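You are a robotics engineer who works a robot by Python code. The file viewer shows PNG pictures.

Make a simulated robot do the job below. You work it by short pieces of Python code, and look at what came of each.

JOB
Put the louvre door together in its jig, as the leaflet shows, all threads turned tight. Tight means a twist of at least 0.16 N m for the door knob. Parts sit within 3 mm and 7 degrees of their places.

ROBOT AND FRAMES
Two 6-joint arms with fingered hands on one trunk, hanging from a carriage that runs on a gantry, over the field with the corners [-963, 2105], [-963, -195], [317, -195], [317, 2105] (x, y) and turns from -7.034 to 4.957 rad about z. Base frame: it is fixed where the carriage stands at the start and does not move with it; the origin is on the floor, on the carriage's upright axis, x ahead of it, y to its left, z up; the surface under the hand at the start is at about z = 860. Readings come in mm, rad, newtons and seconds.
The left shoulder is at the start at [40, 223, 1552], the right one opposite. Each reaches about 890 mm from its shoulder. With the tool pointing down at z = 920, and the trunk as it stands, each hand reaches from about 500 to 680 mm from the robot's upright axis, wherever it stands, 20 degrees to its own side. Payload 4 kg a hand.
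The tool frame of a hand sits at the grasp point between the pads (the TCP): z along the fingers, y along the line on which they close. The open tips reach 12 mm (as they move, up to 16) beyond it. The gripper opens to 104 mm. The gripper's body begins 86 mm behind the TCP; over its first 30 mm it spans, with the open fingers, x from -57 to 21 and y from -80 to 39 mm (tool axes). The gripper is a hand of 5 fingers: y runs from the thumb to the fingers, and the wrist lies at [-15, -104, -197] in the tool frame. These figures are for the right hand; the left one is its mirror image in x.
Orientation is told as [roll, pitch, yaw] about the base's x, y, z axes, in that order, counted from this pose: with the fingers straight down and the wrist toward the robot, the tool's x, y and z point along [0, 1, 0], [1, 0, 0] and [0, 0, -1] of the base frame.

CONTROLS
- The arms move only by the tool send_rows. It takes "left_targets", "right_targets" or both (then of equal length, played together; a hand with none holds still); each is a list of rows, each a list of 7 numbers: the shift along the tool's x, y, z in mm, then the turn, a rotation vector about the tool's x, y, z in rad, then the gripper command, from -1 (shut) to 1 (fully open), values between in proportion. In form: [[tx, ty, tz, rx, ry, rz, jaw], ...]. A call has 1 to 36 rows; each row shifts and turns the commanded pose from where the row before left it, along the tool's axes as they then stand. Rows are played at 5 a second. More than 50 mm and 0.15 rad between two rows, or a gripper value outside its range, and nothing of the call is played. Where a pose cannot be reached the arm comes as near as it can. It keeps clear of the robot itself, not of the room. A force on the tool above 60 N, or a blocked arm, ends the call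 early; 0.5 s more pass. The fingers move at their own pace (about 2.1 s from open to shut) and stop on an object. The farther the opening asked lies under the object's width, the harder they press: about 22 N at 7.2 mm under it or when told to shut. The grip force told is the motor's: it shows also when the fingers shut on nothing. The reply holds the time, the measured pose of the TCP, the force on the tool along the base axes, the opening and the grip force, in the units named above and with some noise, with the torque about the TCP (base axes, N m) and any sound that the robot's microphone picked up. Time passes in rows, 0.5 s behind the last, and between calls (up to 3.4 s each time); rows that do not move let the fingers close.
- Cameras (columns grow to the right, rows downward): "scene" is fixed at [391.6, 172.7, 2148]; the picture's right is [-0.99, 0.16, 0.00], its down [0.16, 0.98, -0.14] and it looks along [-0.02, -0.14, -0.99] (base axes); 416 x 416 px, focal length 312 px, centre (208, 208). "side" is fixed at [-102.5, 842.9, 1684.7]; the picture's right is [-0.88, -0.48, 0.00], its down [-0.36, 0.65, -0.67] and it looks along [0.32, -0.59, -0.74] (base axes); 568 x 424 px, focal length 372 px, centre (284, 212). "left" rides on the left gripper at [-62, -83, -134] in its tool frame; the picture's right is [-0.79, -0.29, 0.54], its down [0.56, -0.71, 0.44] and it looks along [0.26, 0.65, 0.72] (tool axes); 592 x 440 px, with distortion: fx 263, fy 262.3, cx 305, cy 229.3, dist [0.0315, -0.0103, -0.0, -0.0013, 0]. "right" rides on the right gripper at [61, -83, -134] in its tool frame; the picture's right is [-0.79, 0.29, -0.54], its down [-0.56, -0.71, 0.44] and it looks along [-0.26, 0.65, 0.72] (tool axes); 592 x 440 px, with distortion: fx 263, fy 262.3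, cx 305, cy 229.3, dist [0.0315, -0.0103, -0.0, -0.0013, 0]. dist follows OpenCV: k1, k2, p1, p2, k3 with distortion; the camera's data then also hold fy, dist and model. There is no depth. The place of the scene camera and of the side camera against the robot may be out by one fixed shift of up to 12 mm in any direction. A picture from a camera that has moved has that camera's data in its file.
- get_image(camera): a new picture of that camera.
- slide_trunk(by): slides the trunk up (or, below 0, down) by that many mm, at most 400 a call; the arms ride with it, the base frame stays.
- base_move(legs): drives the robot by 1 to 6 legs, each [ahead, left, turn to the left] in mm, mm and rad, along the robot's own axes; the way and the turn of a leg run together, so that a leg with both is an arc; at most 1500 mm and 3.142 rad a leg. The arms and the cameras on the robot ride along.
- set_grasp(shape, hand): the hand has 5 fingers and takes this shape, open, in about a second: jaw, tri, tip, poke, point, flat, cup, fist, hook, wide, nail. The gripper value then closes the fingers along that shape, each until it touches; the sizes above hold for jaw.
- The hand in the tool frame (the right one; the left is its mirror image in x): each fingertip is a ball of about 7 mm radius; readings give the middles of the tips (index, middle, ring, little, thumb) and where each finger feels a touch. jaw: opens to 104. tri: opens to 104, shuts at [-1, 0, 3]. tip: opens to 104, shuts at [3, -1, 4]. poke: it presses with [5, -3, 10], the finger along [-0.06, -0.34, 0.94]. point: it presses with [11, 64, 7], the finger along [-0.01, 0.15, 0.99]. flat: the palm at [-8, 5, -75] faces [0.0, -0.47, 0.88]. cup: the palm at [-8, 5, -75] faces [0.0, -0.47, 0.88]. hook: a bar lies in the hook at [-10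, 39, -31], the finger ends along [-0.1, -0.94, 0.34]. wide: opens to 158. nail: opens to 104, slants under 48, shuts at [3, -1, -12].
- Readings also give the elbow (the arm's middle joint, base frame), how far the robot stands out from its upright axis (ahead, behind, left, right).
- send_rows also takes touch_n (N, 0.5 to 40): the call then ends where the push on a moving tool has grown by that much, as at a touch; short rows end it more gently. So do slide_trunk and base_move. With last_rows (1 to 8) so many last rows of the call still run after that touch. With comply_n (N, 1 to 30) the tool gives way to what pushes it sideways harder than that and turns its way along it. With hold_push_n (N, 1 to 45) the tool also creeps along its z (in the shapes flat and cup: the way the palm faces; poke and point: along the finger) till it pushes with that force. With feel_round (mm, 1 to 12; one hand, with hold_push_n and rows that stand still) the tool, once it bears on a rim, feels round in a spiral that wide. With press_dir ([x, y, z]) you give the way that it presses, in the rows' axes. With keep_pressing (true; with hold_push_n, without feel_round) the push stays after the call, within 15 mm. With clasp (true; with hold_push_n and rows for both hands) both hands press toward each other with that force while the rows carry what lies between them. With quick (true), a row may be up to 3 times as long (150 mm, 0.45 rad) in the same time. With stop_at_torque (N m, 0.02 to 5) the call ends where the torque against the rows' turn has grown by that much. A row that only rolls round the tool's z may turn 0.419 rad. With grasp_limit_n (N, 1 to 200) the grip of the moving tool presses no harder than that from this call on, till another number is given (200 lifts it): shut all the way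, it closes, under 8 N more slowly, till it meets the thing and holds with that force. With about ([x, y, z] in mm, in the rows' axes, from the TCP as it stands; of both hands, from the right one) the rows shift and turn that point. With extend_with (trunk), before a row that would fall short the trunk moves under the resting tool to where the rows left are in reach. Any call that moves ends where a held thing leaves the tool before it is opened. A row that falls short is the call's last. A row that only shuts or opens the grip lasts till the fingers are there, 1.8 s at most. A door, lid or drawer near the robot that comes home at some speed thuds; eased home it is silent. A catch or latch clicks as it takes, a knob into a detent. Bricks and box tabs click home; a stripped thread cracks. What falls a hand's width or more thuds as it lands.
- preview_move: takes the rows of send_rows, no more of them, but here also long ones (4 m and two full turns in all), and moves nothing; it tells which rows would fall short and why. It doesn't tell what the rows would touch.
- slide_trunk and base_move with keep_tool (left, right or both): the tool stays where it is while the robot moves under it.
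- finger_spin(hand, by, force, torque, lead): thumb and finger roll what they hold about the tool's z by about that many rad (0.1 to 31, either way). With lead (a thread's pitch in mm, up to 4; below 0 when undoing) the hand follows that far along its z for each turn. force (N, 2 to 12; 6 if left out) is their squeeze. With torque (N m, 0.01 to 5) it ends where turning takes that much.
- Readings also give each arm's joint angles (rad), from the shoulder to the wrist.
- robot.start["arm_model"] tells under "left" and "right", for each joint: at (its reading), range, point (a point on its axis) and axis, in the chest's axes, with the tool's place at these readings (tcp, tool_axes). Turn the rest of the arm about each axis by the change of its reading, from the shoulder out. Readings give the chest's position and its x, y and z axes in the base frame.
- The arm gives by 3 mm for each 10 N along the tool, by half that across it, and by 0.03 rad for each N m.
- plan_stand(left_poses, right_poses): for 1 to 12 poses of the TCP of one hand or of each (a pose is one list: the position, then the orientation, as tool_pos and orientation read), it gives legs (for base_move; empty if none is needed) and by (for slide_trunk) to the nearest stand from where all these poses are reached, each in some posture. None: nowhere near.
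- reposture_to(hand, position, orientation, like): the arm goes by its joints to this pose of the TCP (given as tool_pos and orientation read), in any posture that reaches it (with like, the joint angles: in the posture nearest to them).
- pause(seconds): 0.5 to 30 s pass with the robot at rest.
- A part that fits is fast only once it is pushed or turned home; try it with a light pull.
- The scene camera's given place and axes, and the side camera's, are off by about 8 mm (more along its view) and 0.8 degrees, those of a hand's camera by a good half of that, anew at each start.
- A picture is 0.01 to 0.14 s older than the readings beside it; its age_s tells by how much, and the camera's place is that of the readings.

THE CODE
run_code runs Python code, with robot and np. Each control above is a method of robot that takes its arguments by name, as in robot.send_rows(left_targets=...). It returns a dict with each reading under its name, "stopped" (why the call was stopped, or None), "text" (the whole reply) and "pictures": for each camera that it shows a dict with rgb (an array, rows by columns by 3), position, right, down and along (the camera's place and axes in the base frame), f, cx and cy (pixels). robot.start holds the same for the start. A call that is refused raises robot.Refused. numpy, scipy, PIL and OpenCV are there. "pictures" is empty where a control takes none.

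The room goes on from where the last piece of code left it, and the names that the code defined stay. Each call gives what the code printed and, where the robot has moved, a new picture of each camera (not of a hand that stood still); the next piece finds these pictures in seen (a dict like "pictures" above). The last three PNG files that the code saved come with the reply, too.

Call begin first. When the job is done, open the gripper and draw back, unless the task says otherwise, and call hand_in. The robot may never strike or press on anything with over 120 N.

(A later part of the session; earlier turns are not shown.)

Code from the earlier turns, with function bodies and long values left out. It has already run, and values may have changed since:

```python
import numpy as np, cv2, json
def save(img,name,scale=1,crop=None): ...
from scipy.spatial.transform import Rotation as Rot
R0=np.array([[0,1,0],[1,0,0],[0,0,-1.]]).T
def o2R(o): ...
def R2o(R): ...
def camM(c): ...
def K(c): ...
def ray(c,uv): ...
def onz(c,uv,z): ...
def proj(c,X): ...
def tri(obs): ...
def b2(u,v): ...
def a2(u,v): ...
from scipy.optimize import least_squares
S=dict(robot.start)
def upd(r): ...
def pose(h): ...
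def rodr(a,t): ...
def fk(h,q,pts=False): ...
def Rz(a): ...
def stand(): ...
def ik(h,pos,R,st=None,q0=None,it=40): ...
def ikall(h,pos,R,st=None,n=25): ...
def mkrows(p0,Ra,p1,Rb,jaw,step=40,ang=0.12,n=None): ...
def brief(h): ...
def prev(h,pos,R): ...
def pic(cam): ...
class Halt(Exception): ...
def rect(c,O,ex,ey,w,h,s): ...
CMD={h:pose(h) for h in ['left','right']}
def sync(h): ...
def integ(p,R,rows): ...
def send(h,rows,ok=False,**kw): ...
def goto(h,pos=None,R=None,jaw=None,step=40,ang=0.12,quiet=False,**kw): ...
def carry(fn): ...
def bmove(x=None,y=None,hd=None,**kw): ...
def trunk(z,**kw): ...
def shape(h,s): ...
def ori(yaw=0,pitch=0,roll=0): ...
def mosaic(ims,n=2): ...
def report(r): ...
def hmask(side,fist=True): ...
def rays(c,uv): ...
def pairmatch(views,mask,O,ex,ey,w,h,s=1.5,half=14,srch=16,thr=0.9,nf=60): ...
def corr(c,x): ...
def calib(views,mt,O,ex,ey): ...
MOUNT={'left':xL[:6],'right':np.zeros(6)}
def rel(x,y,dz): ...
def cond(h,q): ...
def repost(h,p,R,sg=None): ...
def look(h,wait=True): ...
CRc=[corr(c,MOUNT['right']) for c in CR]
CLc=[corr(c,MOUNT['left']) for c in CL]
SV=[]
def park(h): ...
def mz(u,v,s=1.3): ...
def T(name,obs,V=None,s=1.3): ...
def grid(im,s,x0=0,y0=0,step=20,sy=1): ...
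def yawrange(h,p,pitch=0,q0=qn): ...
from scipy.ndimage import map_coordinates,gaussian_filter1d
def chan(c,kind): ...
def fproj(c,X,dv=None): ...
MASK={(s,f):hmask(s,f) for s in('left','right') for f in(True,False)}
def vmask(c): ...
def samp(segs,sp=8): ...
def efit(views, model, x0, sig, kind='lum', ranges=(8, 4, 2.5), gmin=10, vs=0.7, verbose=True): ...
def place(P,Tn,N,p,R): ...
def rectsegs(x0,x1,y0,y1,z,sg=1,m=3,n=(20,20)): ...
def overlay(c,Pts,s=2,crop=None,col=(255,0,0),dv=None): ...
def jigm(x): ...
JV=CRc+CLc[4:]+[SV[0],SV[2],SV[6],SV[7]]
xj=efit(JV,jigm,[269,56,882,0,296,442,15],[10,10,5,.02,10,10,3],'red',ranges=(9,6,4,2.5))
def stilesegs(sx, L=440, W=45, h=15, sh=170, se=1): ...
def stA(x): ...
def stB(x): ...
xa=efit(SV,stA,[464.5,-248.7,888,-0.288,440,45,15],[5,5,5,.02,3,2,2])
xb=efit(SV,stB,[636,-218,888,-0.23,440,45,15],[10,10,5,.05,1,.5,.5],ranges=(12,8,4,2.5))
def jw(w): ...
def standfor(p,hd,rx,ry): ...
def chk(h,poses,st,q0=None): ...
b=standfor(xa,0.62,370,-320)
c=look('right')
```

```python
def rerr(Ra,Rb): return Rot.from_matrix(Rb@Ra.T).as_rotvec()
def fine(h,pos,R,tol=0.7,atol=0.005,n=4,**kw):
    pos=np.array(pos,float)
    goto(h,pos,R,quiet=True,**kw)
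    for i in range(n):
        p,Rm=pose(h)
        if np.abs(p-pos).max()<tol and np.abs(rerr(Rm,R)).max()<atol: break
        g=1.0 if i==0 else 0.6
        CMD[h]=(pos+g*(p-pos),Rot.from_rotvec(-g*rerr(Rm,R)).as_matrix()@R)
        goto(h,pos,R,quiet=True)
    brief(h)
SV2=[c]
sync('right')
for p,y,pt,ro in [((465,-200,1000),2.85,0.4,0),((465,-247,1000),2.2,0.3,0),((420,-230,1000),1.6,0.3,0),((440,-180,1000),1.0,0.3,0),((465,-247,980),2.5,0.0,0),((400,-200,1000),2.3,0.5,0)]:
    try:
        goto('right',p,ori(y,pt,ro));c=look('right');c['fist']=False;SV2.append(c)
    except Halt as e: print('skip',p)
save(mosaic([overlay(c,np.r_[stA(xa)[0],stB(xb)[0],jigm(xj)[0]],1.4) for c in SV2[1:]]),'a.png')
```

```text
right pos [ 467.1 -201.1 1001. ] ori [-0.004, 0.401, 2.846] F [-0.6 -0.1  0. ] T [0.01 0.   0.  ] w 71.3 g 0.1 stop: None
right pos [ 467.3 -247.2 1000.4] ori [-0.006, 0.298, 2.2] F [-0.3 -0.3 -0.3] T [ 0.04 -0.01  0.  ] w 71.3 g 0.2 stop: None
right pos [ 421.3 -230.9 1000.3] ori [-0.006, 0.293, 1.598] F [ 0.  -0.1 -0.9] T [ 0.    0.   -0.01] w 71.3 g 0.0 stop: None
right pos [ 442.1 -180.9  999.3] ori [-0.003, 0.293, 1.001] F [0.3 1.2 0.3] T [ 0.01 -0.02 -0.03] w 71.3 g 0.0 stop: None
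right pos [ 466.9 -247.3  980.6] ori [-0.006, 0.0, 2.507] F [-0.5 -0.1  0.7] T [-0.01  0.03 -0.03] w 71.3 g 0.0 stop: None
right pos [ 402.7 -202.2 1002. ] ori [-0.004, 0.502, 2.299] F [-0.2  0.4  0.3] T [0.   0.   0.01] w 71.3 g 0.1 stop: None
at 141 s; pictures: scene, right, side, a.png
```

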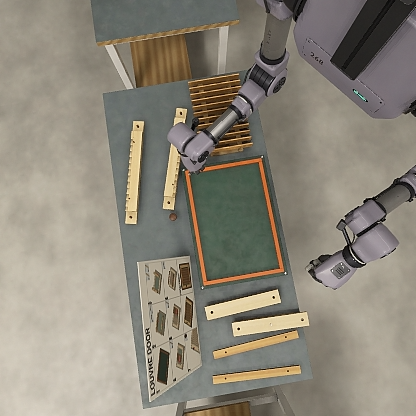

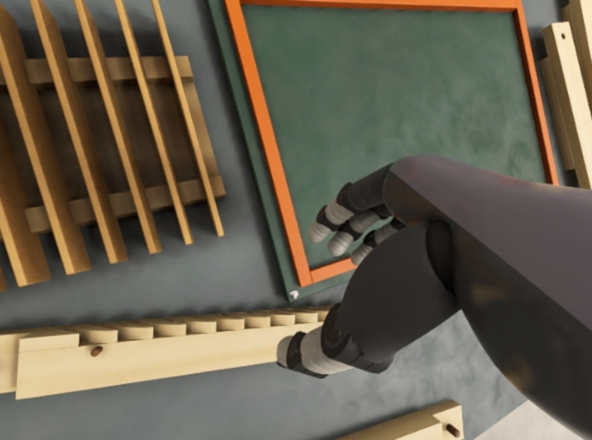

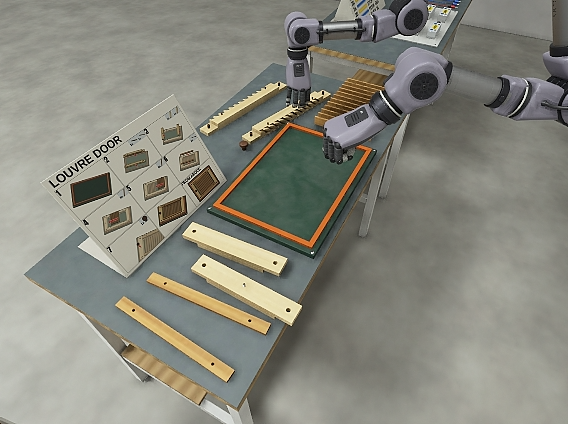

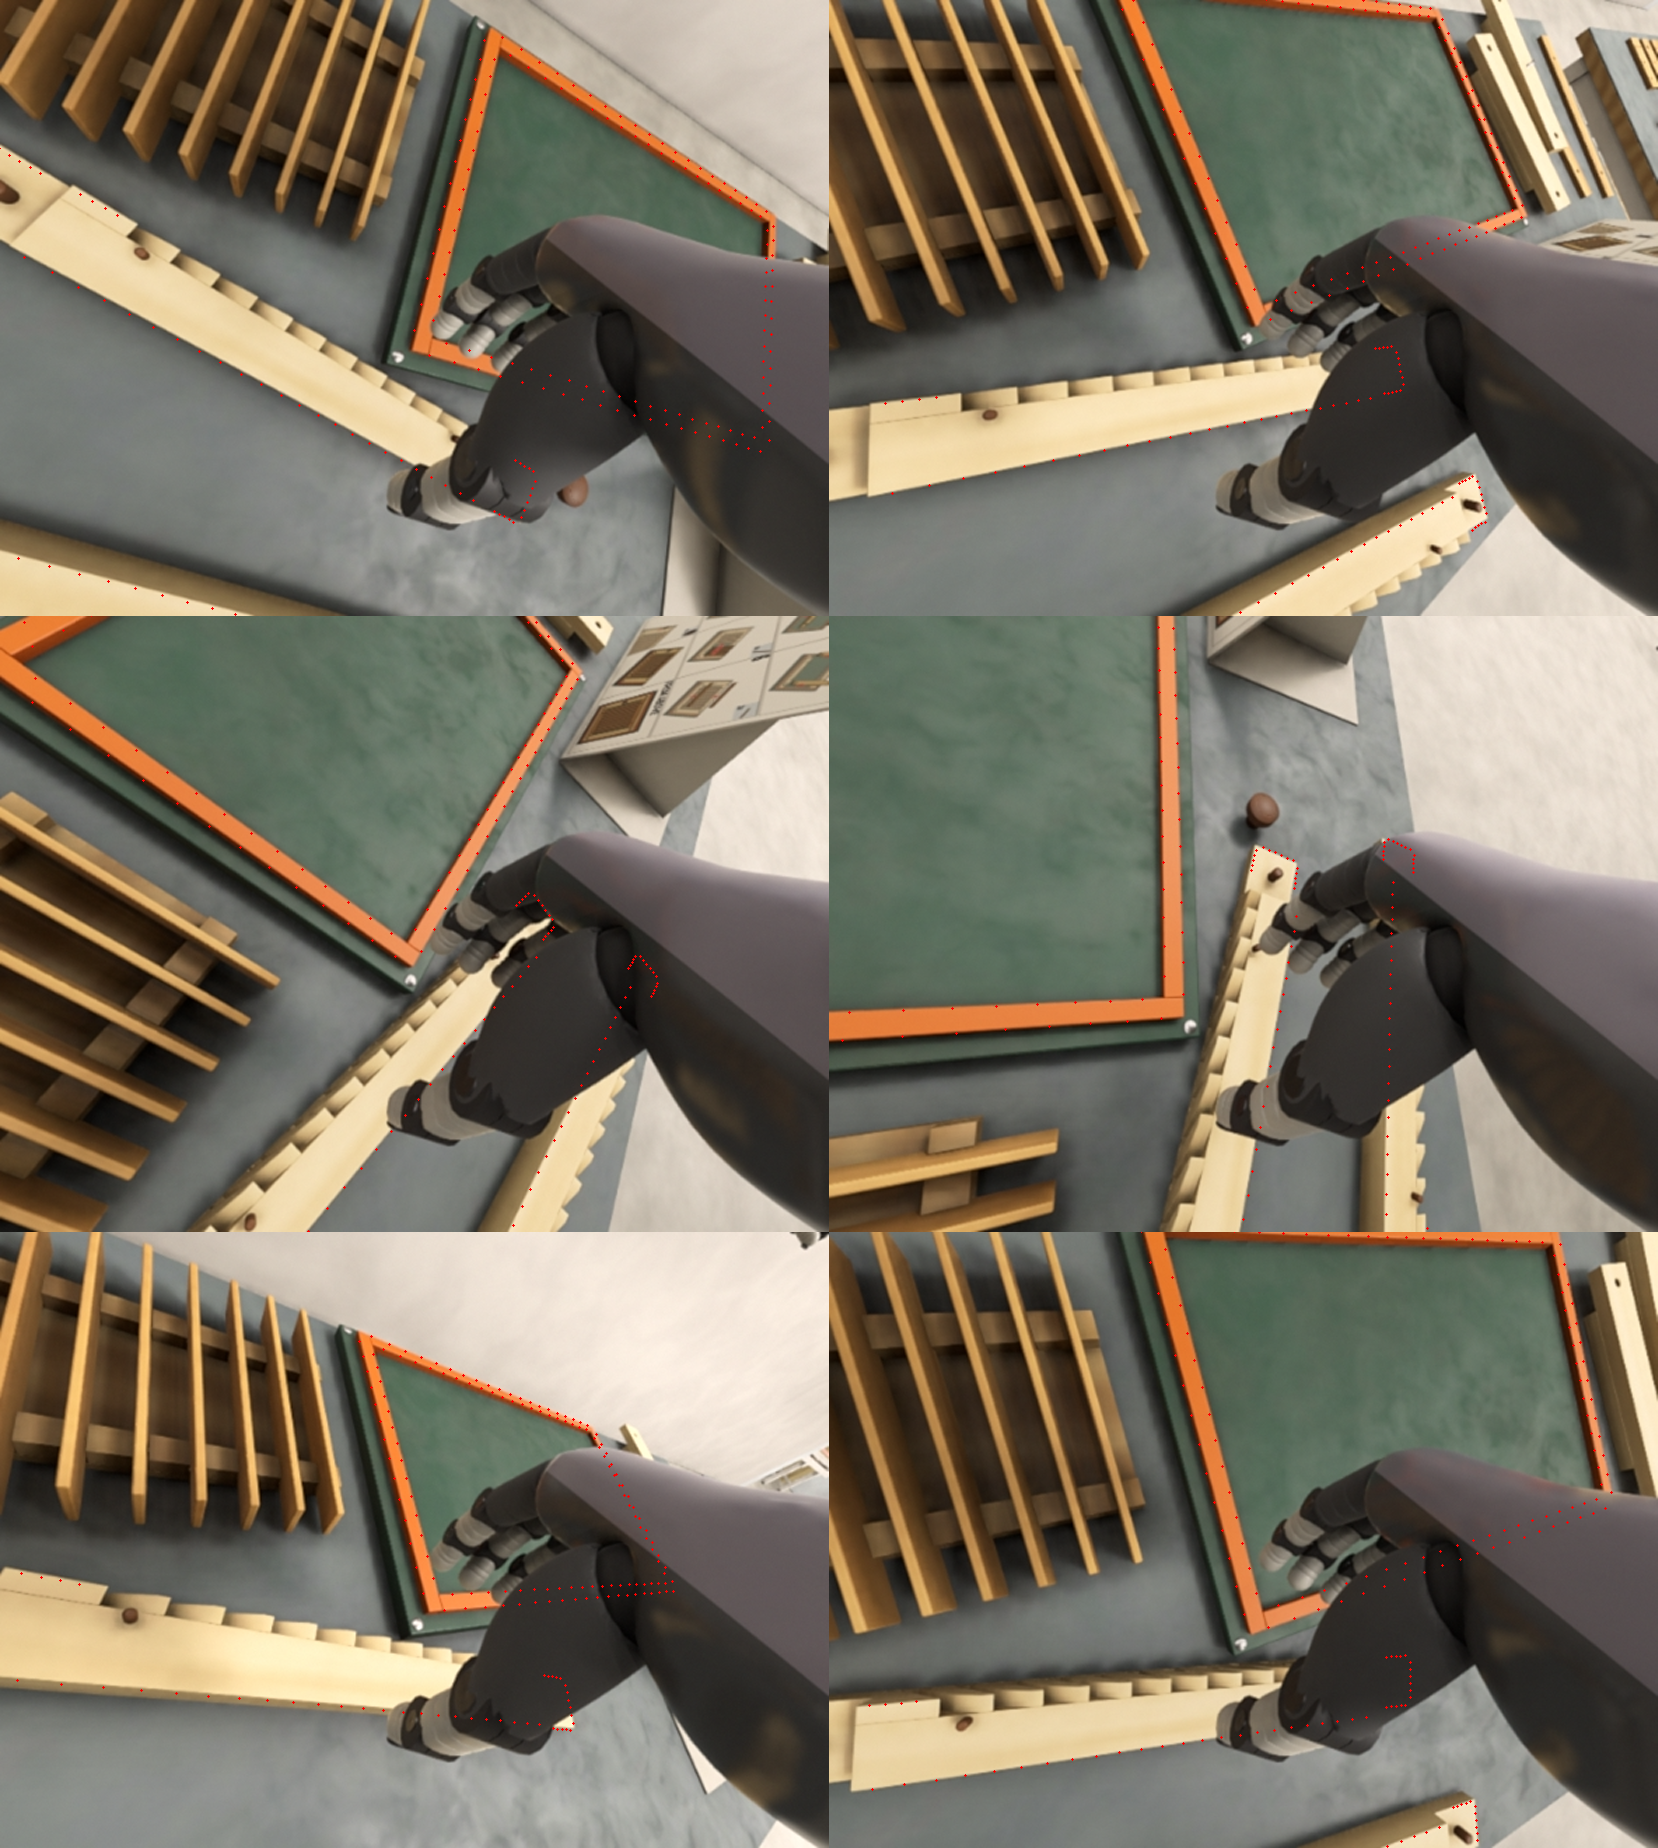

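```python
ALLV=CRc+CLc[4:]+SV+SV2
def stA4(x): return stA(np.r_[x,440,45,15])
def stB4(x): return stB(np.r_[x,440,45,15])
mods=[(jigm,xj,[10,10,5,.02,10,10,3],'red',list(range(len(ALLV)))),(stA4,xa[:4],[5,5,5,.02],'lum',list(range(13,len(ALLV)))),(stB4,xb[:4],[5,5,5,.02],'lum',list(range(13,len(ALLV))))]
OB=[]
for m,x0,sg,kind,vi in mods:
    efit([ALLV[i] for i in vi],m,x0,sg,kind,ranges=(6,4,2.5),vs=2.0);OB.append(dict(zip(vi,efit.obs)))
def joint(views,mods,OB):
    nv=len(views);sizes=[len(m[1]) for m in mods];off=np.r_[0,np.cumsum(sizes)];n0=off[-1]
    base=[dict(position=c['position'],_M=camM(c),f=c['f'],fy=c['fy'],cx=c['cx'],cy=c['cy'],dist=c['dist']) for c in views]
    def res(z):
        Pm=[m[0](z[off[i]:off[i+1]])[0] for i,m in enumerate(mods)];e=[]
        pv=z[n0+14:].reshape(nv,6)
        for k,c in enumerate(base):
            dm=z[n0:n0+6] if views[k]['hand']=='right' else z[n0+6:n0+12]
            cc=dict(c);cc['position']=c['position']+c['_M']@dm[:3]+pv[k,:3];cc['_M']=c['_M']@cv2.Rodrigues(dm[3:]+pv[k,3:])[0]
            for i in range(len(mods)):
                o=OB[i].get(k)
                if o is None or len(o[0])==0: continue
                e.append((((fproj(cc,Pm[i][o[0]])-o[1])*o[2]).sum(1)-z[n0+12+(i>0)])/0.4)
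        e=np.concatenate(e);joint.e=e*0.4
        return np.r_[np.sign(e)*np.sqrt(np.log1p(e*e)),pv[:,:3].ravel()/0.6,pv[:,3:].ravel()/0.0015,z[n0:n0+3]/2,z[n0+3:n0+6]/.006,z[n0+6:n0+9]/1,z[n0+9:n0+12]/.004,z[n0+12:n0+14]/0.2]
    z=np.r_[np.concatenate([m[1] for m in mods]),np.zeros(14+6*nv)]
    r=least_squares(res,z,x_scale='jac',max_nfev=15);z=r.x;sd=np.sqrt(np.diag(np.linalg.inv(r.jac.T@r.jac)))
    for i in range(len(mods)): print(np.round(z[off[i]:off[i+1]],4).tolist(),sd[off[i]:off[i+1]])
    print('right',np.round(z[n0:n0+6],4).tolist(),sd[n0:n0+3],'left',np.round(z[n0+6:n0+12],4).tolist(),'bias',z[n0+12:n0+14],'med',np.median(abs(joint.e)))
    print(z[n0+14:].reshape(nv,6)*[1,1,1,1e3,1e3,1e3])
    return z,off
zz,off=joint(ALLV,mods,OB)
```

```text
fit [272.6188, 54.8396, 885.6174, -0.0021, 292.2662, 440.7912, 13.6127] 
  sd [0.449, 0.41, 0.569, 0.0, 0.454, 0.614, 0.096] n [40, 25, 43, 78, 38, 29, 10, 14, 69, 19, 33, 45, 36, 29, 3, 28, 0, 18, 0, 24, 26, 27, 65, 60, 69, 46, 46, 54] med 0.09 bias 0.23
fit [464.7458, -247.2806, 887.6305, -0.2879] 
  sd [0.54, 0.644, 0.671, 0.0] n [51, 45, 43, 28, 28, 42, 22, 33, 43, 26, 18, 2, 13, 16, 17] med 0.07 bias 0.15
fit [640.993, -217.4595, 887.1737, -0.2138] 
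  sd [0.871, 0.813, 0.924, 0.0] n [27, 21, 30, 58, 32, 17, 31, 34, 0, 8, 32, 6, 6, 0, 14] med 0.06 bias 0.20
[271.7284, 54.7357, 885.6653, 0.0009, 293.3229, 441.6101, 13.6169] [0.25 0.19 0.61 0.   0.28 0.29 0.08]
[464.4959, -247.3535, 888.4036, -0.284] [0.2  0.22 0.61 0.  ]
[640.0653, -217.4996, 888.363, -0.2087] [0.23 0.27 0.63 0.  ]
right [-0.6934, 0.1121, -0.7817, 0.0003, 0.0007, -0.0038] [0.34 0.25 0.54] left [-0.8401, 0.4185, 0.7458, 0.0015, 0.0003, 0.0003] bias [0.23 0.15] med 0.06292499543736141
[[-0.29  0.57 -0.37 -0.67 -0.75  1.28]
 [ 0.01  0.34 -0.21  0.23 -0.5   0.59]
 [-0.19 -1.4  -0.41  0.29  1.39  0.13]
 [ 0.07  0.32 -0.03  0.36 -0.09 -0.31]
 [ 0.38  0.36  0.33  0.78  0.52  0.42]
 [ 0.53  0.16 -0.02  1.12 -0.66  0.49]
 [ 0.   -0.4   0.21 -0.06  0.71 -0.55]
 [-0.24  0.02 -0.17 -0.45 -0.24  0.57]
 [-0.69 -0.19  0.17 -1.94 -0.22  0.05]
 [-0.   -0.08  0.15  0.1   0.26 -0.1 ]
 [ 0.23  0.14 -0.37  0.76 -0.38  0.29]
 [-0.23  0.89 -0.1  -0.89 -0.45  0.33]
 [ 0.29 -0.25  0.11  0.24  0.61 -0.49]
 [-0.01 -0.13  0.41 -0.02  0.23  0.21]
 [ 0.39  0.78 -0.3   1.71 -0.72 -0.68]
 [-0.11 -0.21  0.52 -1.03  0.39  0.47]
 [-0.01 -0.33 -0.22 -0.18  0.57 -1.45]
 [-0.6  -0.33  0.5   0.62 -1.17 -1.04]
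 [-0.46 -0.12  0.01 -0.43  0.11 -0.52]
 [ 0.57  0.44  0.47  0.31  0.17  0.14]
 [-0.36  0.31  0.07 -0.47 -0.2  -0.74]
 [-0.41  0.31 -0.43  0.41  0.52 -0.06]
 [ 0.45 -0.64 -0.57  0.82 -0.61 -0.39]
 [-0.19  0.01  0.04 -0.77 -0.24  0.45]
 [ 0.34  0.04 -0.22 -1.98 -0.33 -0.49]
 [ 0.69 -0.01  0.51  0.93  1.32 -0.28]
 [ 0.21 -0.34  0.06  0.06  0.47  1.12]
 [-0.36 -0.25 -0.12  0.38 -0.63  0.35]]
at 141 s; pictures: none, as the robot has not moved
```

```python
n0=off[-1]
def compose(a,b):
    Ra=Rot.from_rotvec(a[3:]);return np.r_[a[:3]+Ra.apply(b[:3]),(Ra*Rot.from_rotvec(b[3:])).as_rotvec()]
dMR=zz[n0:n0+6];dML=zz[n0+6:n0+12]
MOUNT['right']=compose(MOUNT['right'],dMR);MOUNT['left']=compose(MOUNT['left'],dML)
def recorr(c,d):
    c=corr(c,d);c.pop('_M',None);return c
CRc=[recorr(c,dMR) for c in CRc];SV=[recorr(c,dMR) for c in SV];SV2=[recorr(c,dMR) for c in SV2];CLc=[recorr(c,dML) for c in CLc]
xj=zz[:7].copy();xa=zz[7:11].copy();xb=zz[11:15].copy();print(MOUNT)
RA=ori(xa[3]+np.pi)
goto('right',(xa[0],xa[1],1000),RA,jaw=jw(64))
trunk(1525)
fine('right',(xa[0],xa[1],910),RA)
r=goto('right',(xa[0],xa[1],881),RA,step=8,touch_n=4)
fine('right',(xa[0],xa[1],881),RA)
c=look('right');c['fist']=False
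save(overlay(c,stA4(xa)[0]),'a.png')
```

```text
{'left': array([ 0.36,  2.01,  2.39,  0.  , -0.  ,  0.  ]), 'right': array([-5.15, -1.36, -1.31, -0.01, -0.  ,  0.  ])}
right pos [ 464.9 -248.  1001.1] ori [-0.007, 0.003, 2.864] F [-0.4  0.2  0.2] T [-0.02 -0.02  0.03] w 64.3 g 0.0 stop: None
chest [-16.9, -194.8, 1525.4]
right pos [ 464.3 -246.4  910.5] ori [0.004, -0.002, 2.86] F [ 0.1 -0.1 -0.7] T [-0.01  0.   -0.03] w 64.3 g 0.0 stop: None
right pos [ 465.8 -247.   881.8] ori [0.004, -0.002, 2.86] F [-0.2 -0.3 -0.4] T [ 0.   -0.02  0.01] w 64.3 g 0.1 stop: None
  >> left_mean force: [0.11, -0.1, -0.01]
  >> right_mean force: [-0.28, -0.19, 0.66]
right pos [ 463.5 -246.5  881.2] ori [0.002, 0.002, 2.856] F [-0.1  0.8  0.5] T [-0.01 -0.06  0.  ] w 64.3 g 0.0 stop: None
at 151 s; pictures: scene, right, left, side, a.png
```

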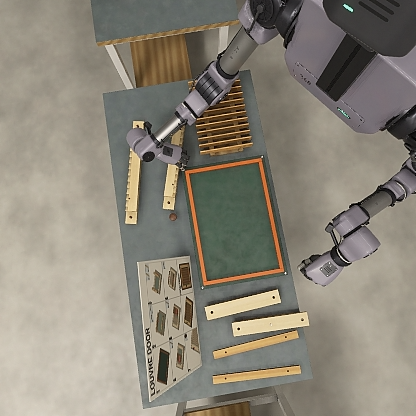

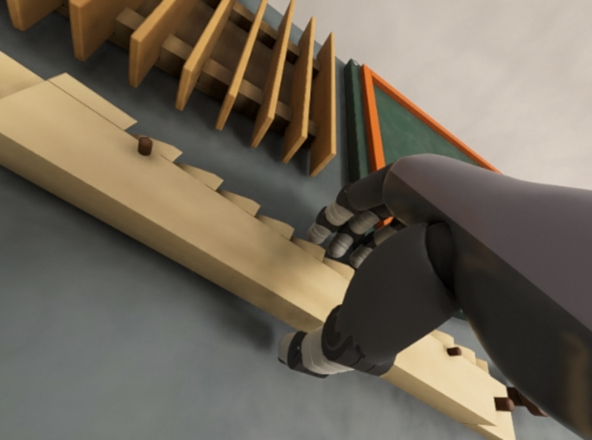

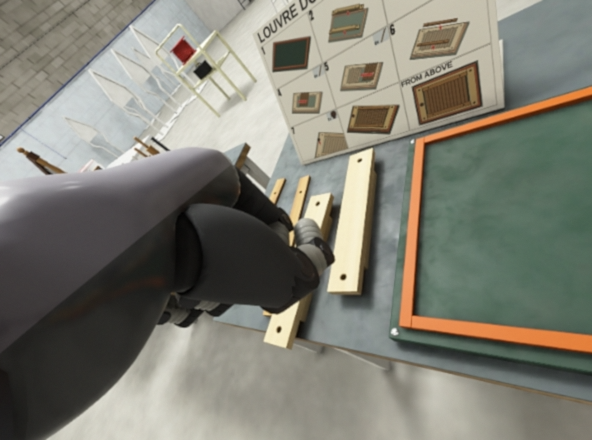

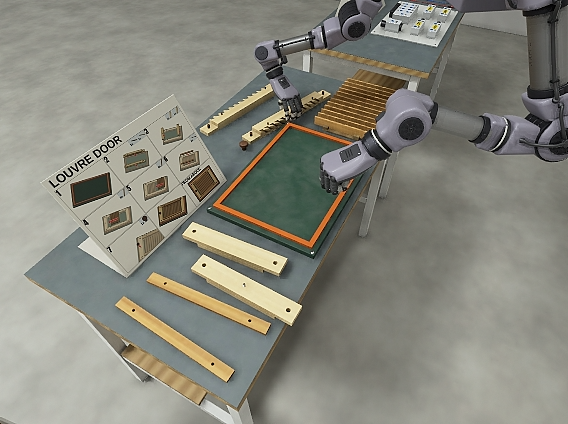

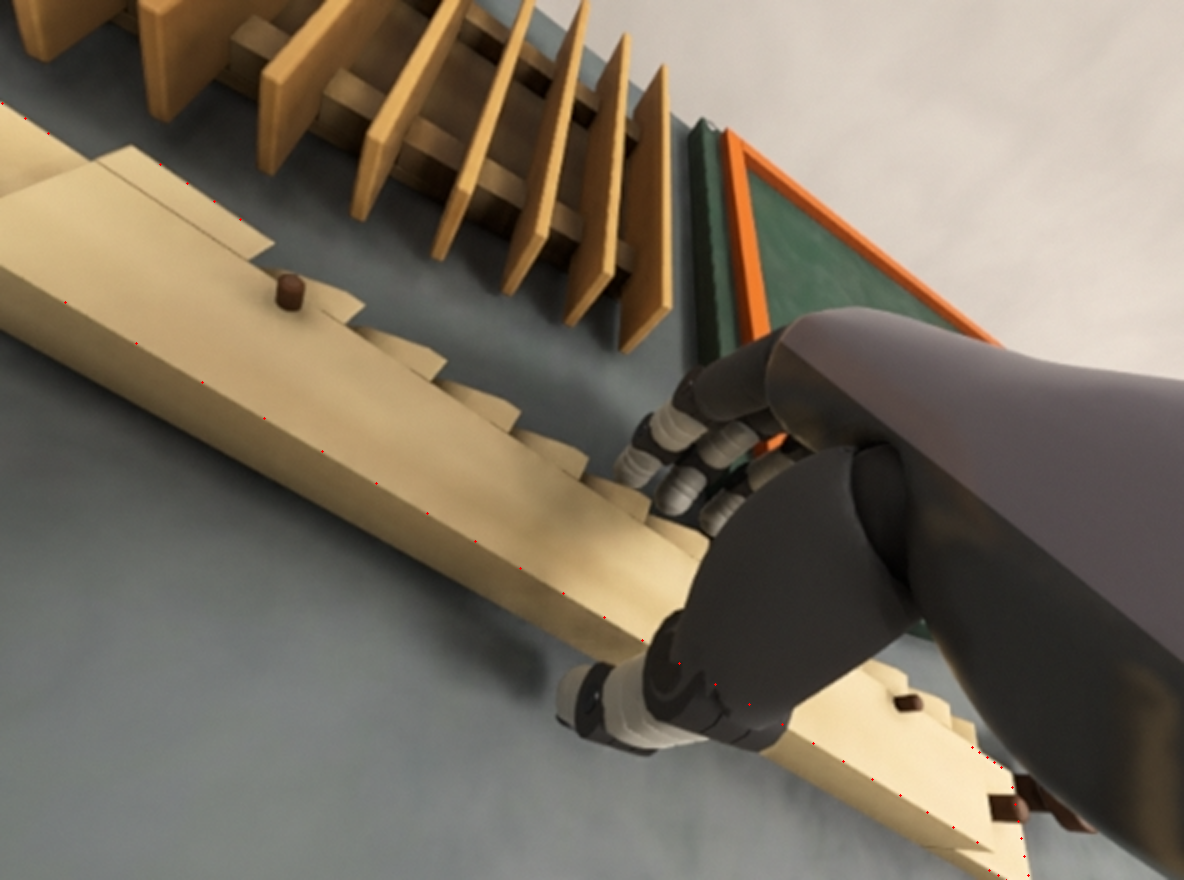

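```python
def grip(h,w,n=2,**kw):
    r=send(h,[[0,0,0,0,0,0,jw(w)]]*n,**kw);brief(h);print('  tips',S[h+'_fingertips'],[ (k,v) for k,v in r.items() if 'touch' in k]);return r
def report(r):
    for l in r['text'].split('\n'):
        key=l.split(':')[0]
        if not any(key.endswith(w) for w in ['time','tool_pos','orientation','wrist_force','ft_torque','width','grasp_force','shape','fingertips','joint angles','elbow','(down, up)','heading','stands out','chest position','chest axes',"tool's z of",'mean force']): print('  >>',l)
grip('right',50,1)
grip('right',25,3)
c0=look('right');c0['fist']=False
goto('right',CMD['right'][0]+[0,0,15],step=5)
c=look('right');c['fist']=False;print(S['right_mean force'])
save(np.vstack([overlay(c0,stA4(xa)[0],1.6),overlay(c,stA4(xa+[0,0,15,0])[0],1.6)]),'a.png')
```

```text
right pos [ 463.5 -246.6  881.1] ori [0.002, 0.0, 2.856] F [-0.1 -1.2  0.5] T [-0.03  0.02 -0.03] w 49.4 g 0.0 stop: None
  tips [[7.1, 32.0, 4.3], [-9.9, 32.0, 3.7], [-29.1, 32.4, 0.1], [-50.8, 32.8, -11.9], [0.2, -32.4, 2.9]] []
  >> right_touch: [[7.2, 23.0, 5.3], [-9.9, 22.3, 3.8], [-28.3, 21.9, 1.1], [-48.3, 22.2, -7.6], [0.2, -21.4, 3.1]]
right pos [ 463.2 -246.7  881.2] ori [0.002, -0.001, 2.857] F [ 0.3 -0.5  0.1] T [0.03 0.06 0.08] w 37.5 g 21.7 stop: None
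  tips [[8.2, 26.5, 3.2], [-9.9, 26.8, 4.2], [-28.7, 26.0, 0.6], [-48.1, 23.4, -11.8], [-0.7, -26.9, 3.1]] [('right_touch', [[7.2, 23.0, 5.3], [-9.9, 22.3, 3.8], [-28.3, 21.9, 1.1], [-48.3, 22.2, -7.6], [0.2, -21.4, 3.1]])]
  >> right_touch: [[6.7, 23.0, 4.0], [-9.9, 23.5, 4.5], [-28.2, 21.3, 1.0], [-47.4, 22.2, -7.3], [-0.8, -22.4, 3.5]]
right pos [ 463.4 -247.   896. ] ori [0.002, 0.0, 2.856] F [-0.1  0.2 -3. ] T [-0.03 -0.04 -0.01] w 37.2 g 22.3 stop: None
[-0.16, -0.13, -3.31]
at 156 s; pictures: scene, right, side, a.png
```

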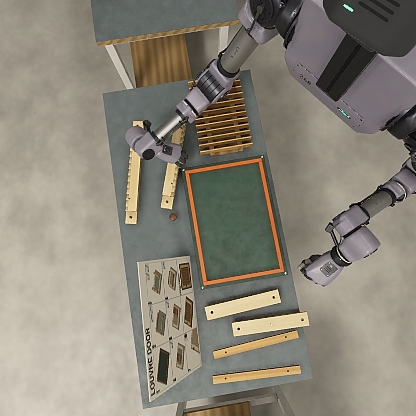

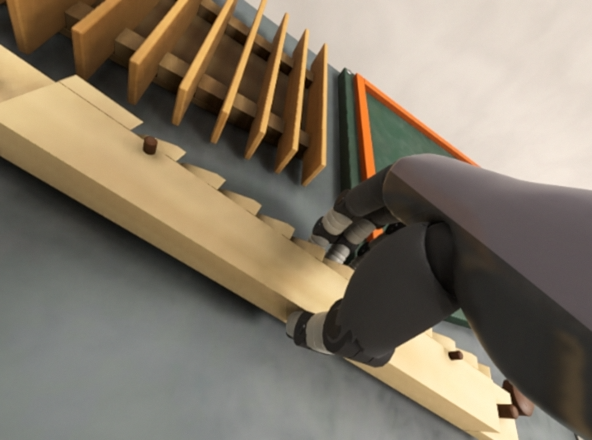

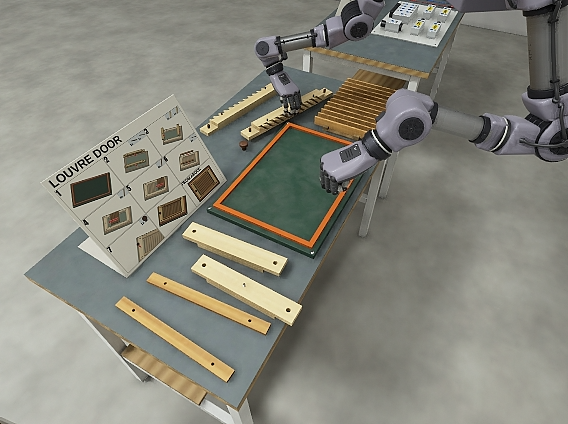

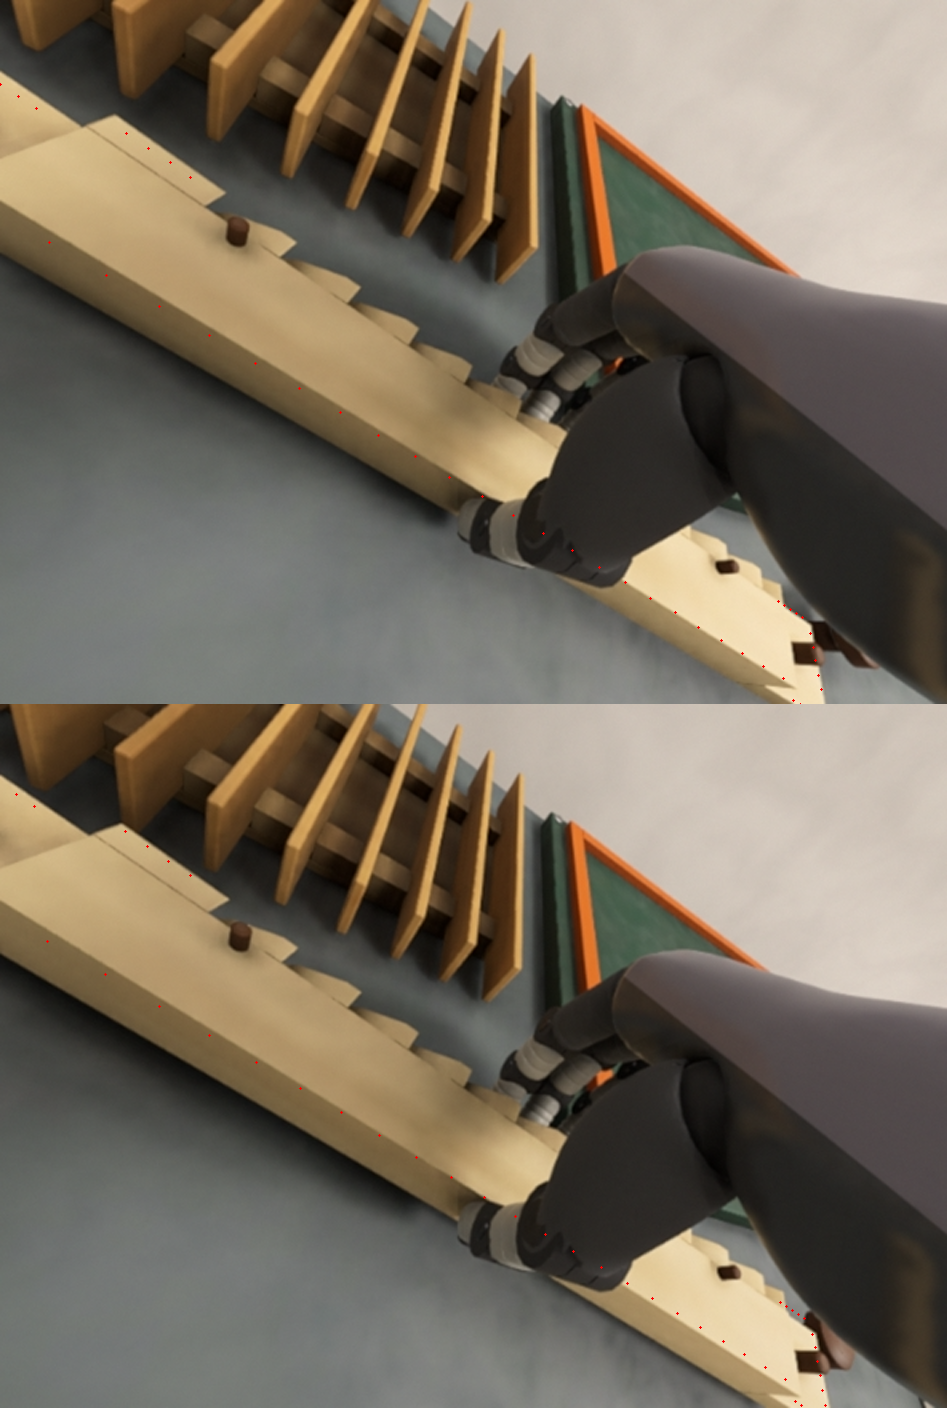

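```python
def report(r):
    for l in r['text'].split('\n'):
        key=l.split(':')[0]
        if not any(key.endswith(w) for w in ['time','tool_pos','orientation','wrist_force','ft_torque','width','grasp_force','shape','fingertips','joint angles','elbow','(down, up)','heading','stands out','chest position','chest axes',"tool's z of",'mean force','_touch']): print('  >>',l)
goto('right',CMD['right'][0]+[0,0,15],step=8)
trunk(1612)
goto('right',(400,-200,1000),ori(1.8),step=20,ang=0.06)
goto('right',rel(390,-320,-612),ori(0.62),step=20,ang=0.06)
bmove(-240,375)
bmove(hd=0)
goto('right',(160,54.7,1000),R0,step=20,ang=0.06)
trunk(1545)
c=look('right');c['fist']=False
```

```text
right pos [ 463.6 -247.3  911.9] ori [0.002, 0.002, 2.856] F [-0.4  0.1 -2.9] T [ 0.   -0.04 -0.04] w 36.2 g 21.9 stop: None
chest [-16.9, -194.3, 1609.6]
right pos [ 400.1 -198.8 1000.3] ori [-0.004, 0.001, 1.798] F [ 0.1  0.4 -3. ] T [-0.01  0.01 -0.01] w 36.2 g 22.2 stop: None
right pos [ 487.4 -227.1  999. ] ori [-0.004, -0.004, 0.62] F [-0.6  0.  -3.7] T [-0.04  0.   -0.01] w 36.4 g 22.3 stop: None
base [-247.8, 386.1, 0.623]
base [-251.9, 386.4, 0.018]
right pos [ 160.4   56.6 1001.1] ori [0.0, -0.007, 0.002] F [ 0.6 -0.2 -3.2] T [ 0.02 -0.04 -0.01] w 36.0 g 22.5 stop: None
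chest [-248.4, 382.4, 1546.0]
at 175 s; pictures: scene, right, left, side
```

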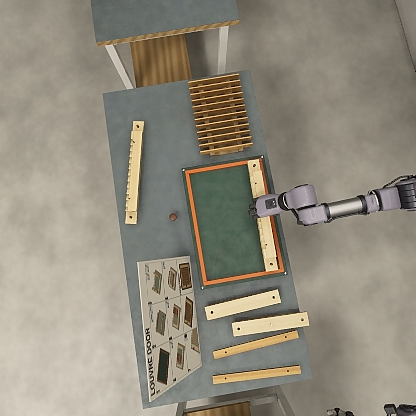

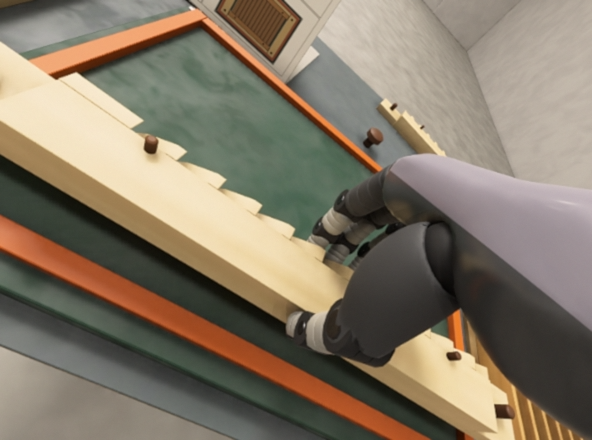

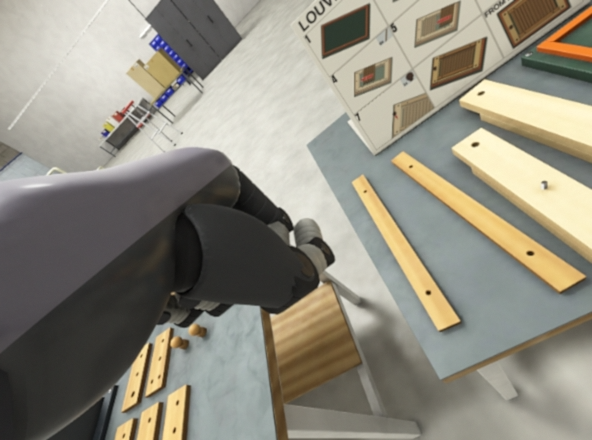

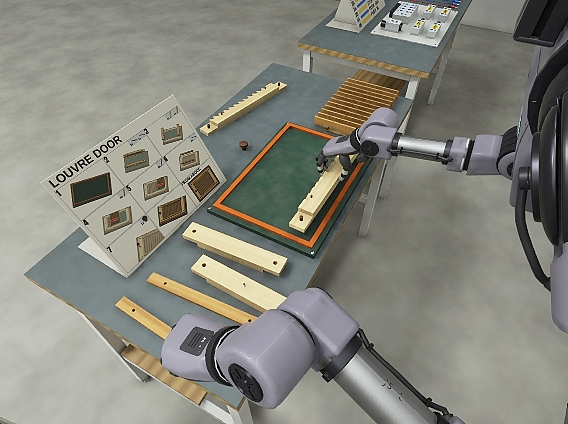

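```python
def visible(c,Pm,boxes,eps=1.0):
    ok=np.ones(len(Pm),bool)
    for ctr,R,hf in boxes:
        o=(Pm-ctr)@R;d=(c['position']-Pm)@R;d=d/np.linalg.norm(d,axis=1)[:,None];d[np.abs(d)<1e-9]=1e-9
        t1=(-hf-o)/d;t2=(hf-o)/d;tn=np.minimum(t1,t2).max(1);tf=np.maximum(t1,t2).min(1)
        ok&=~((tf>np.maximum(tn,0)+eps))
    return ok
def efit(views,model,x0,sig,kind='lum',ranges=(8,4,2.5),gmin=8,vs=0.7,verbose=True,occ=None,bias=0.17):
    x0=np.array(x0,float);sig=np.array(sig,float);nx=len(x0);nv=len(views);z=np.r_[x0,bias,np.zeros(3*nv)]
    for rg in ranges:
        Pm,Tm,Nm=model(z[:nx]);obs=[]
        for k,c in enumerate(views):
            dv=z[nx+1+3*k:nx+4+3*k];uv=fproj(c,Pm,dv);t=fproj(c,Pm+Tm,dv)-uv;t/=np.linalg.norm(t,axis=1)[:,None]+1e-9
            n=np.c_[-t[:,1],t[:,0]];n*=np.sign(((fproj(c,Pm+Nm,dv)-uv)*n).sum(1))[:,None]
            ss=np.arange(-rg-1,rg+1.01,0.25);G=uv[:,None]+ss[None,:,None]*n[:,None]
            okm=map_coordinates(vmask(c),[G[...,1],G[...,0]],order=0,cval=0).min(1)>0
            if occ is not None: okm&=visible(c,Pm,occ(z[:nx]))
            pr=sum(map_coordinates(chan(c,kind),[G[...,1]+o*t[:,1:2],G[...,0]+o*t[:,0:1]],order=1,mode='nearest') for o in(-1,0,1))/3
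            g=gaussian_filter1d(pr,2.5,axis=1,order=1,mode='nearest')*4
            j=g[:,4:-4].argmax(1)+4;ii=np.arange(len(j));a,b,cc=g[ii,j-1],g[ii,j],g[ii,j+1]
            ok=okm&(b>gmin)&(b>=a)&(b>=cc);s=ss[j]+0.25*0.5*(a-cc)/(a-2*b+cc-1e-9)
            obs.append((np.where(ok)[0],(uv+s[:,None]*n)[ok],n[ok]))
        def res(z):
            Pm=model(z[:nx])[0]
            return np.concatenate([(((fproj(c,Pm[o[0]],z[nx+1+3*k:nx+4+3*k])-o[1])*o[2]).sum(1)-z[nx])/0.4 for k,(c,o) in enumerate(zip(views,obs))])
        sc_=max(1,rg/2.5)
        def full(z):
            e=res(z)/sc_;e=np.sign(e)*np.sqrt(np.log1p(e*e))*sc_
            return np.r_[e,(z[:nx]-x0)/sig,(z[nx]-bias)/0.08,z[nx+1:]/vs]
        r=least_squares(full,z,x_scale=np.r_[np.minimum(sig,1),0.3,np.ones(3*nv)],max_nfev=25);z=r.x
    e=res(z)*0.4;sdv=np.sqrt(np.diag(np.linalg.inv(r.jac.T@r.jac)))[:nx]
    if verbose: print('fit',np.round(z[:nx],4).tolist(),'\n  sd',np.round(sdv,3).tolist(),'n',[len(o[0]) for o in obs],'med %.2f'%np.median(np.abs(e)),'dv',np.round(z[nx+1:],1).tolist()[:9])
    efit.dv=z[nx+1:].reshape(nv,3);efit.obs=obs;efit.e=e;efit.sd=sdv
    return z[:nx]
def cat(*ms): return tuple(np.concatenate(a) for a in zip(*ms))
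TIP0=133.2
def stile_full(sx,tip0=None):
    tip0=TIP0 if tip0 is None else tip0
    s=stilesegs(sx,se=1)
    s+=[((sx*14,tip0-26*k,0),(sx*21,tip0-26*k,0),(0,1,0),2) for k in range(12)]
    s+=[((-20,e*170,0),(10,e*170,0),(0,-e,0),4) for e in(1,-1)]
    return samp(s)
def stile_boxes(p,R): return [(p+R@[0,0,-15.],R,np.array([22.3,169.8,14.8])),(p+R@[0,0,-22.5],R,np.array([22.3,219.8,7.3]))]
t=efit(SV+SV2,lambda x:place(*stile_full(1,x[4]),x[:3],Rz(x[3]+np.pi)),np.r_[xa,133.2],[2,2,2,.01,2],ranges=(3,2.5),occ=lambda x:stile_boxes(x[:3],Rz(x[3])))
TIP0=t[4]
def RV(v): return cv2.Rodrigues(np.array(v,float))[0]
def jawmask(side,w):
    m=np.full((440,592),255,np.uint8)
    y1=310+w*0.95
    poly=[(592,185),(420,148),(385,155),(335,182),(303,215),(300,250),(335,272),(330,295),(285,300),(272,y1-30),(275,y1+8),(330,y1+22),(400,y1+22),(455,325),(500,385),(592,440)]
    if side=='left': poly=[(618-x,y) for x,y in poly]+[(0,440),(0,185)]
    cv2.fillPoly(m,[np.array(poly,np.int32)],0);m[:3]=0;m[-3:]=0;m[:,:3]=0;m[:,-3:]=0
    return m
c['mask']=jawmask('right',45)
JIG=jigm(xj)
def heldfit(c,local,boxes,p0,Rr,sig=(1.5,1.5,1.5,.02,.02,.03),fixed=None,ranges=(9,6,4,2.5),kind='red',fb=(),vs=1.0):
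    views=c if isinstance(c,list) else [c]
    f=lambda x:(p0+x[:3],RV(x[3:])@Rr)
    mod=lambda x:place(*local,*f(x)) if fixed is None else cat(place(*local,*f(x)),fixed)
    x=efit(views,mod,np.zeros(6),sig,kind,ranges,occ=lambda x:boxes(*f(x))+list(fb),vs=vs if fixed is not None else 0.01)
    heldfit.pts=mod(x)[0]
    return f(x)
def showfit(c,k=0,s=2,crop=None):
    im=overlay(c,heldfit.pts[efit.obs[k][0]],s,crop,dv=efit.dv[k]);return im
pt,Rt=pose('right')
ps,Rs=heldfit(c,stile_full(1),stile_boxes,pt+[0,0,7.2],Rz(0.02),fixed=JIG)
print(ps,Rot.from_matrix(Rs).as_rotvec().round(4).tolist(),pt,S['right_orientation'])
save(showfit(c),'a.png')
```

```text
fit [464.5953, -247.1882, 887.9454, -0.2843, 133.7074] 
  sd [0.186, 0.187, 0.201, 0.0, 0.063] n [81, 71, 73, 49, 42, 56, 32, 47, 63, 48, 38, 16, 24, 30, 35] med 0.08 dv [0.1, -0.0, 0.2, 0.7, 1.5, -0.5, 0.1, -0.2, -0.2]
fit [-0.8672, -0.9112, 0.0822, -0.0263, -0.018, -0.0546] 
  sd [0.214, 0.204, 0.3, 0.001, 0.006, 0.001] n [105] med 0.11 dv [-0.5, -1.0, -0.6]
[158.83  55.29 945.38] [-0.0264, -0.0178, -0.0346] [159.7  56.2 938.1] [-0.002, -0.007, 0.002]
at 175 s; pictures: a.png
```

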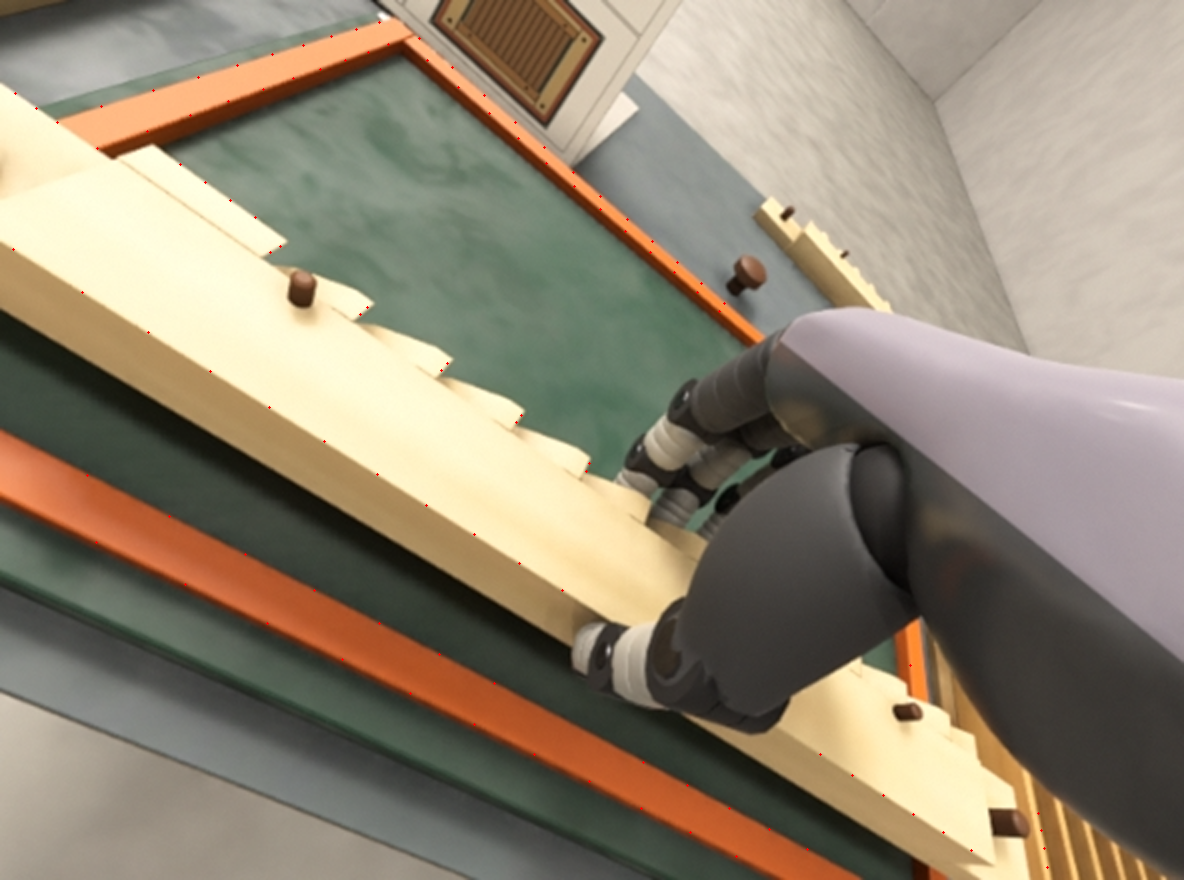

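```python
sync('left')
goto('left',(200,560,1040),ori(-0.3,0.0))
cl=look('left');c=look('right',False);c['mask']=jawmask('right',45)
ps,Rs=heldfit([c,cl],stile_full(1),stile_boxes,ps,Rs,fixed=JIG)
print(ps,Rot.from_matrix(Rs).as_rotvec().round(4).tolist())
save(overlay(c,heldfit.pts,5,(420,310,560,440),dv=efit.dv[0]),'a.png');save(overlay(cl,heldfit.pts,2,dv=efit.dv[1]),'b.png')
```

```text
left hand would fall short: row 5 (row 5: the arm would meet the robot's body; short by 23.0 mm and 0.035 rad; another posture of the arm reaches the last pose; with extend_with the robot looks for a place from which the rows are in reach)
left fingertips at the last pose, as now bent (base frame): [[194.0, 555.0, 1096.0], [197.0, 572.0, 1096.0], [198.0, 588.0, 1102.0], [202.0, 603.0, 1106.0], [212.0, 536.0, 1058.0]]
Traceback (most recent call last):
  File "code31", line 3, in <module>
    goto('left',(200,560,1040),ori(-0.3,0.0))
    ~~~~^^^^^^^^^^^^^^^^^^^^^^^^^^^^^^^^^^^^^
  File "code10", line 29, in goto
    if not t.startswith('every row'): print(t); raise Halt('preview')
                                                ^^^^^^^^^^^^^^^^^^^^^
Halt: preview
at 175 s; pictures: scene, side
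```

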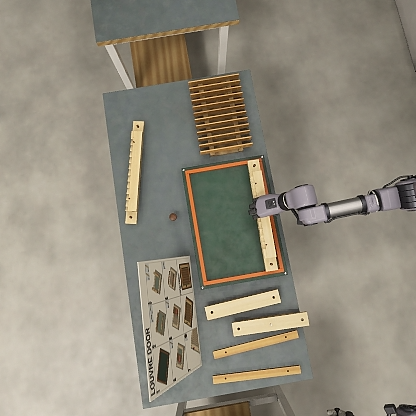

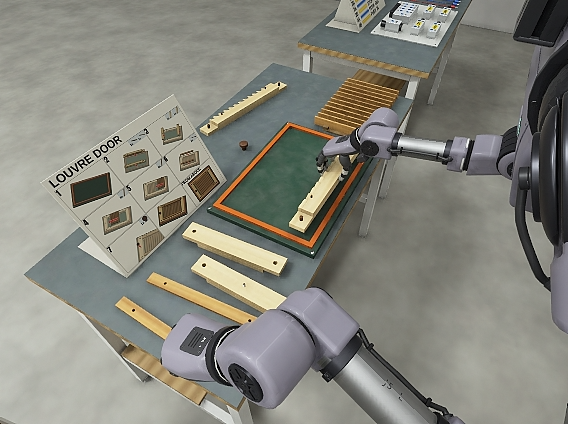

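```python
HELD={}
def sethold(h,p,R):
    pt,Rt=pose(h);HELD[h]=(Rt.T@(p-pt),Rt.T@R)
def held(h):
    pt,Rt=pose(h);return pt+Rt@HELD[h][0],Rt@HELD[h][1]
def toolfor(h,p,R):
    Rt=R@HELD[h][1].T;return np.array(p,float)-Rt@HELD[h][0],Rt
sethold('right',ps,Rs)
goto('right',(160,54.7,960),R0)
bmove(-280,300,0)
sync('right');fine('right',*toolfor('right',(156,54.7,935),np.eye(3)))
sync('left');goto('left',(200,560,1030),ori(-0.3,0.1))
cl=look('left');c=look('right',False);c['mask']=jawmask('right',45)
ps,Rs=heldfit([c,cl],stile_full(1),stile_boxes,*held('right'),fixed=JIG)
print(ps,Rot.from_matrix(Rs).as_rotvec().round(4).tolist())
save(overlay(c,heldfit.pts,5,(420,310,560,440),dv=efit.dv[0]),'a.png');save(overlay(cl,heldfit.pts,2,dv=efit.dv[1]),'b.png')
```

```text
right pos [158.9  57.7 960.8] ori [-0.002, -0.008, 0.002] F [-0.3  0.5 -3.4] T [0.   0.   0.02] w 35.9 g 22.4 stop: None
base [-274.5, 293.1, 0.001]
right pos [156.7  56.4 927.7] ori [0.029, 0.006, 0.04] F [ 1.3 -0.4 -2.6] T [ 0.    0.01 -0.01] w 36.2 g 21.4 stop: None
left pos [ 201.8  560.  1029.9] ori [-0.001, 0.1, -0.302] F [-0.9  0.4 -0.7] T [ 0.03 -0.03 -0.01] w 0.0 g 0.0 stop: None
fit [1.1071, 0.2872, -2.3722, 0.0172, 0.0166, 0.0099] 
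  sd [0.153, 0.19, 0.221, 0.001, 0.005, 0.001] n [111, 31] med 0.09 dv [-0.5, 0.1, -0.5, -0.2, -1.1, 0.4]
[158.59  53.22 931.89] [0.0216, 0.0135, 0.0131]
at 182 s; pictures: scene, right, left, side, a.png, b.png
```

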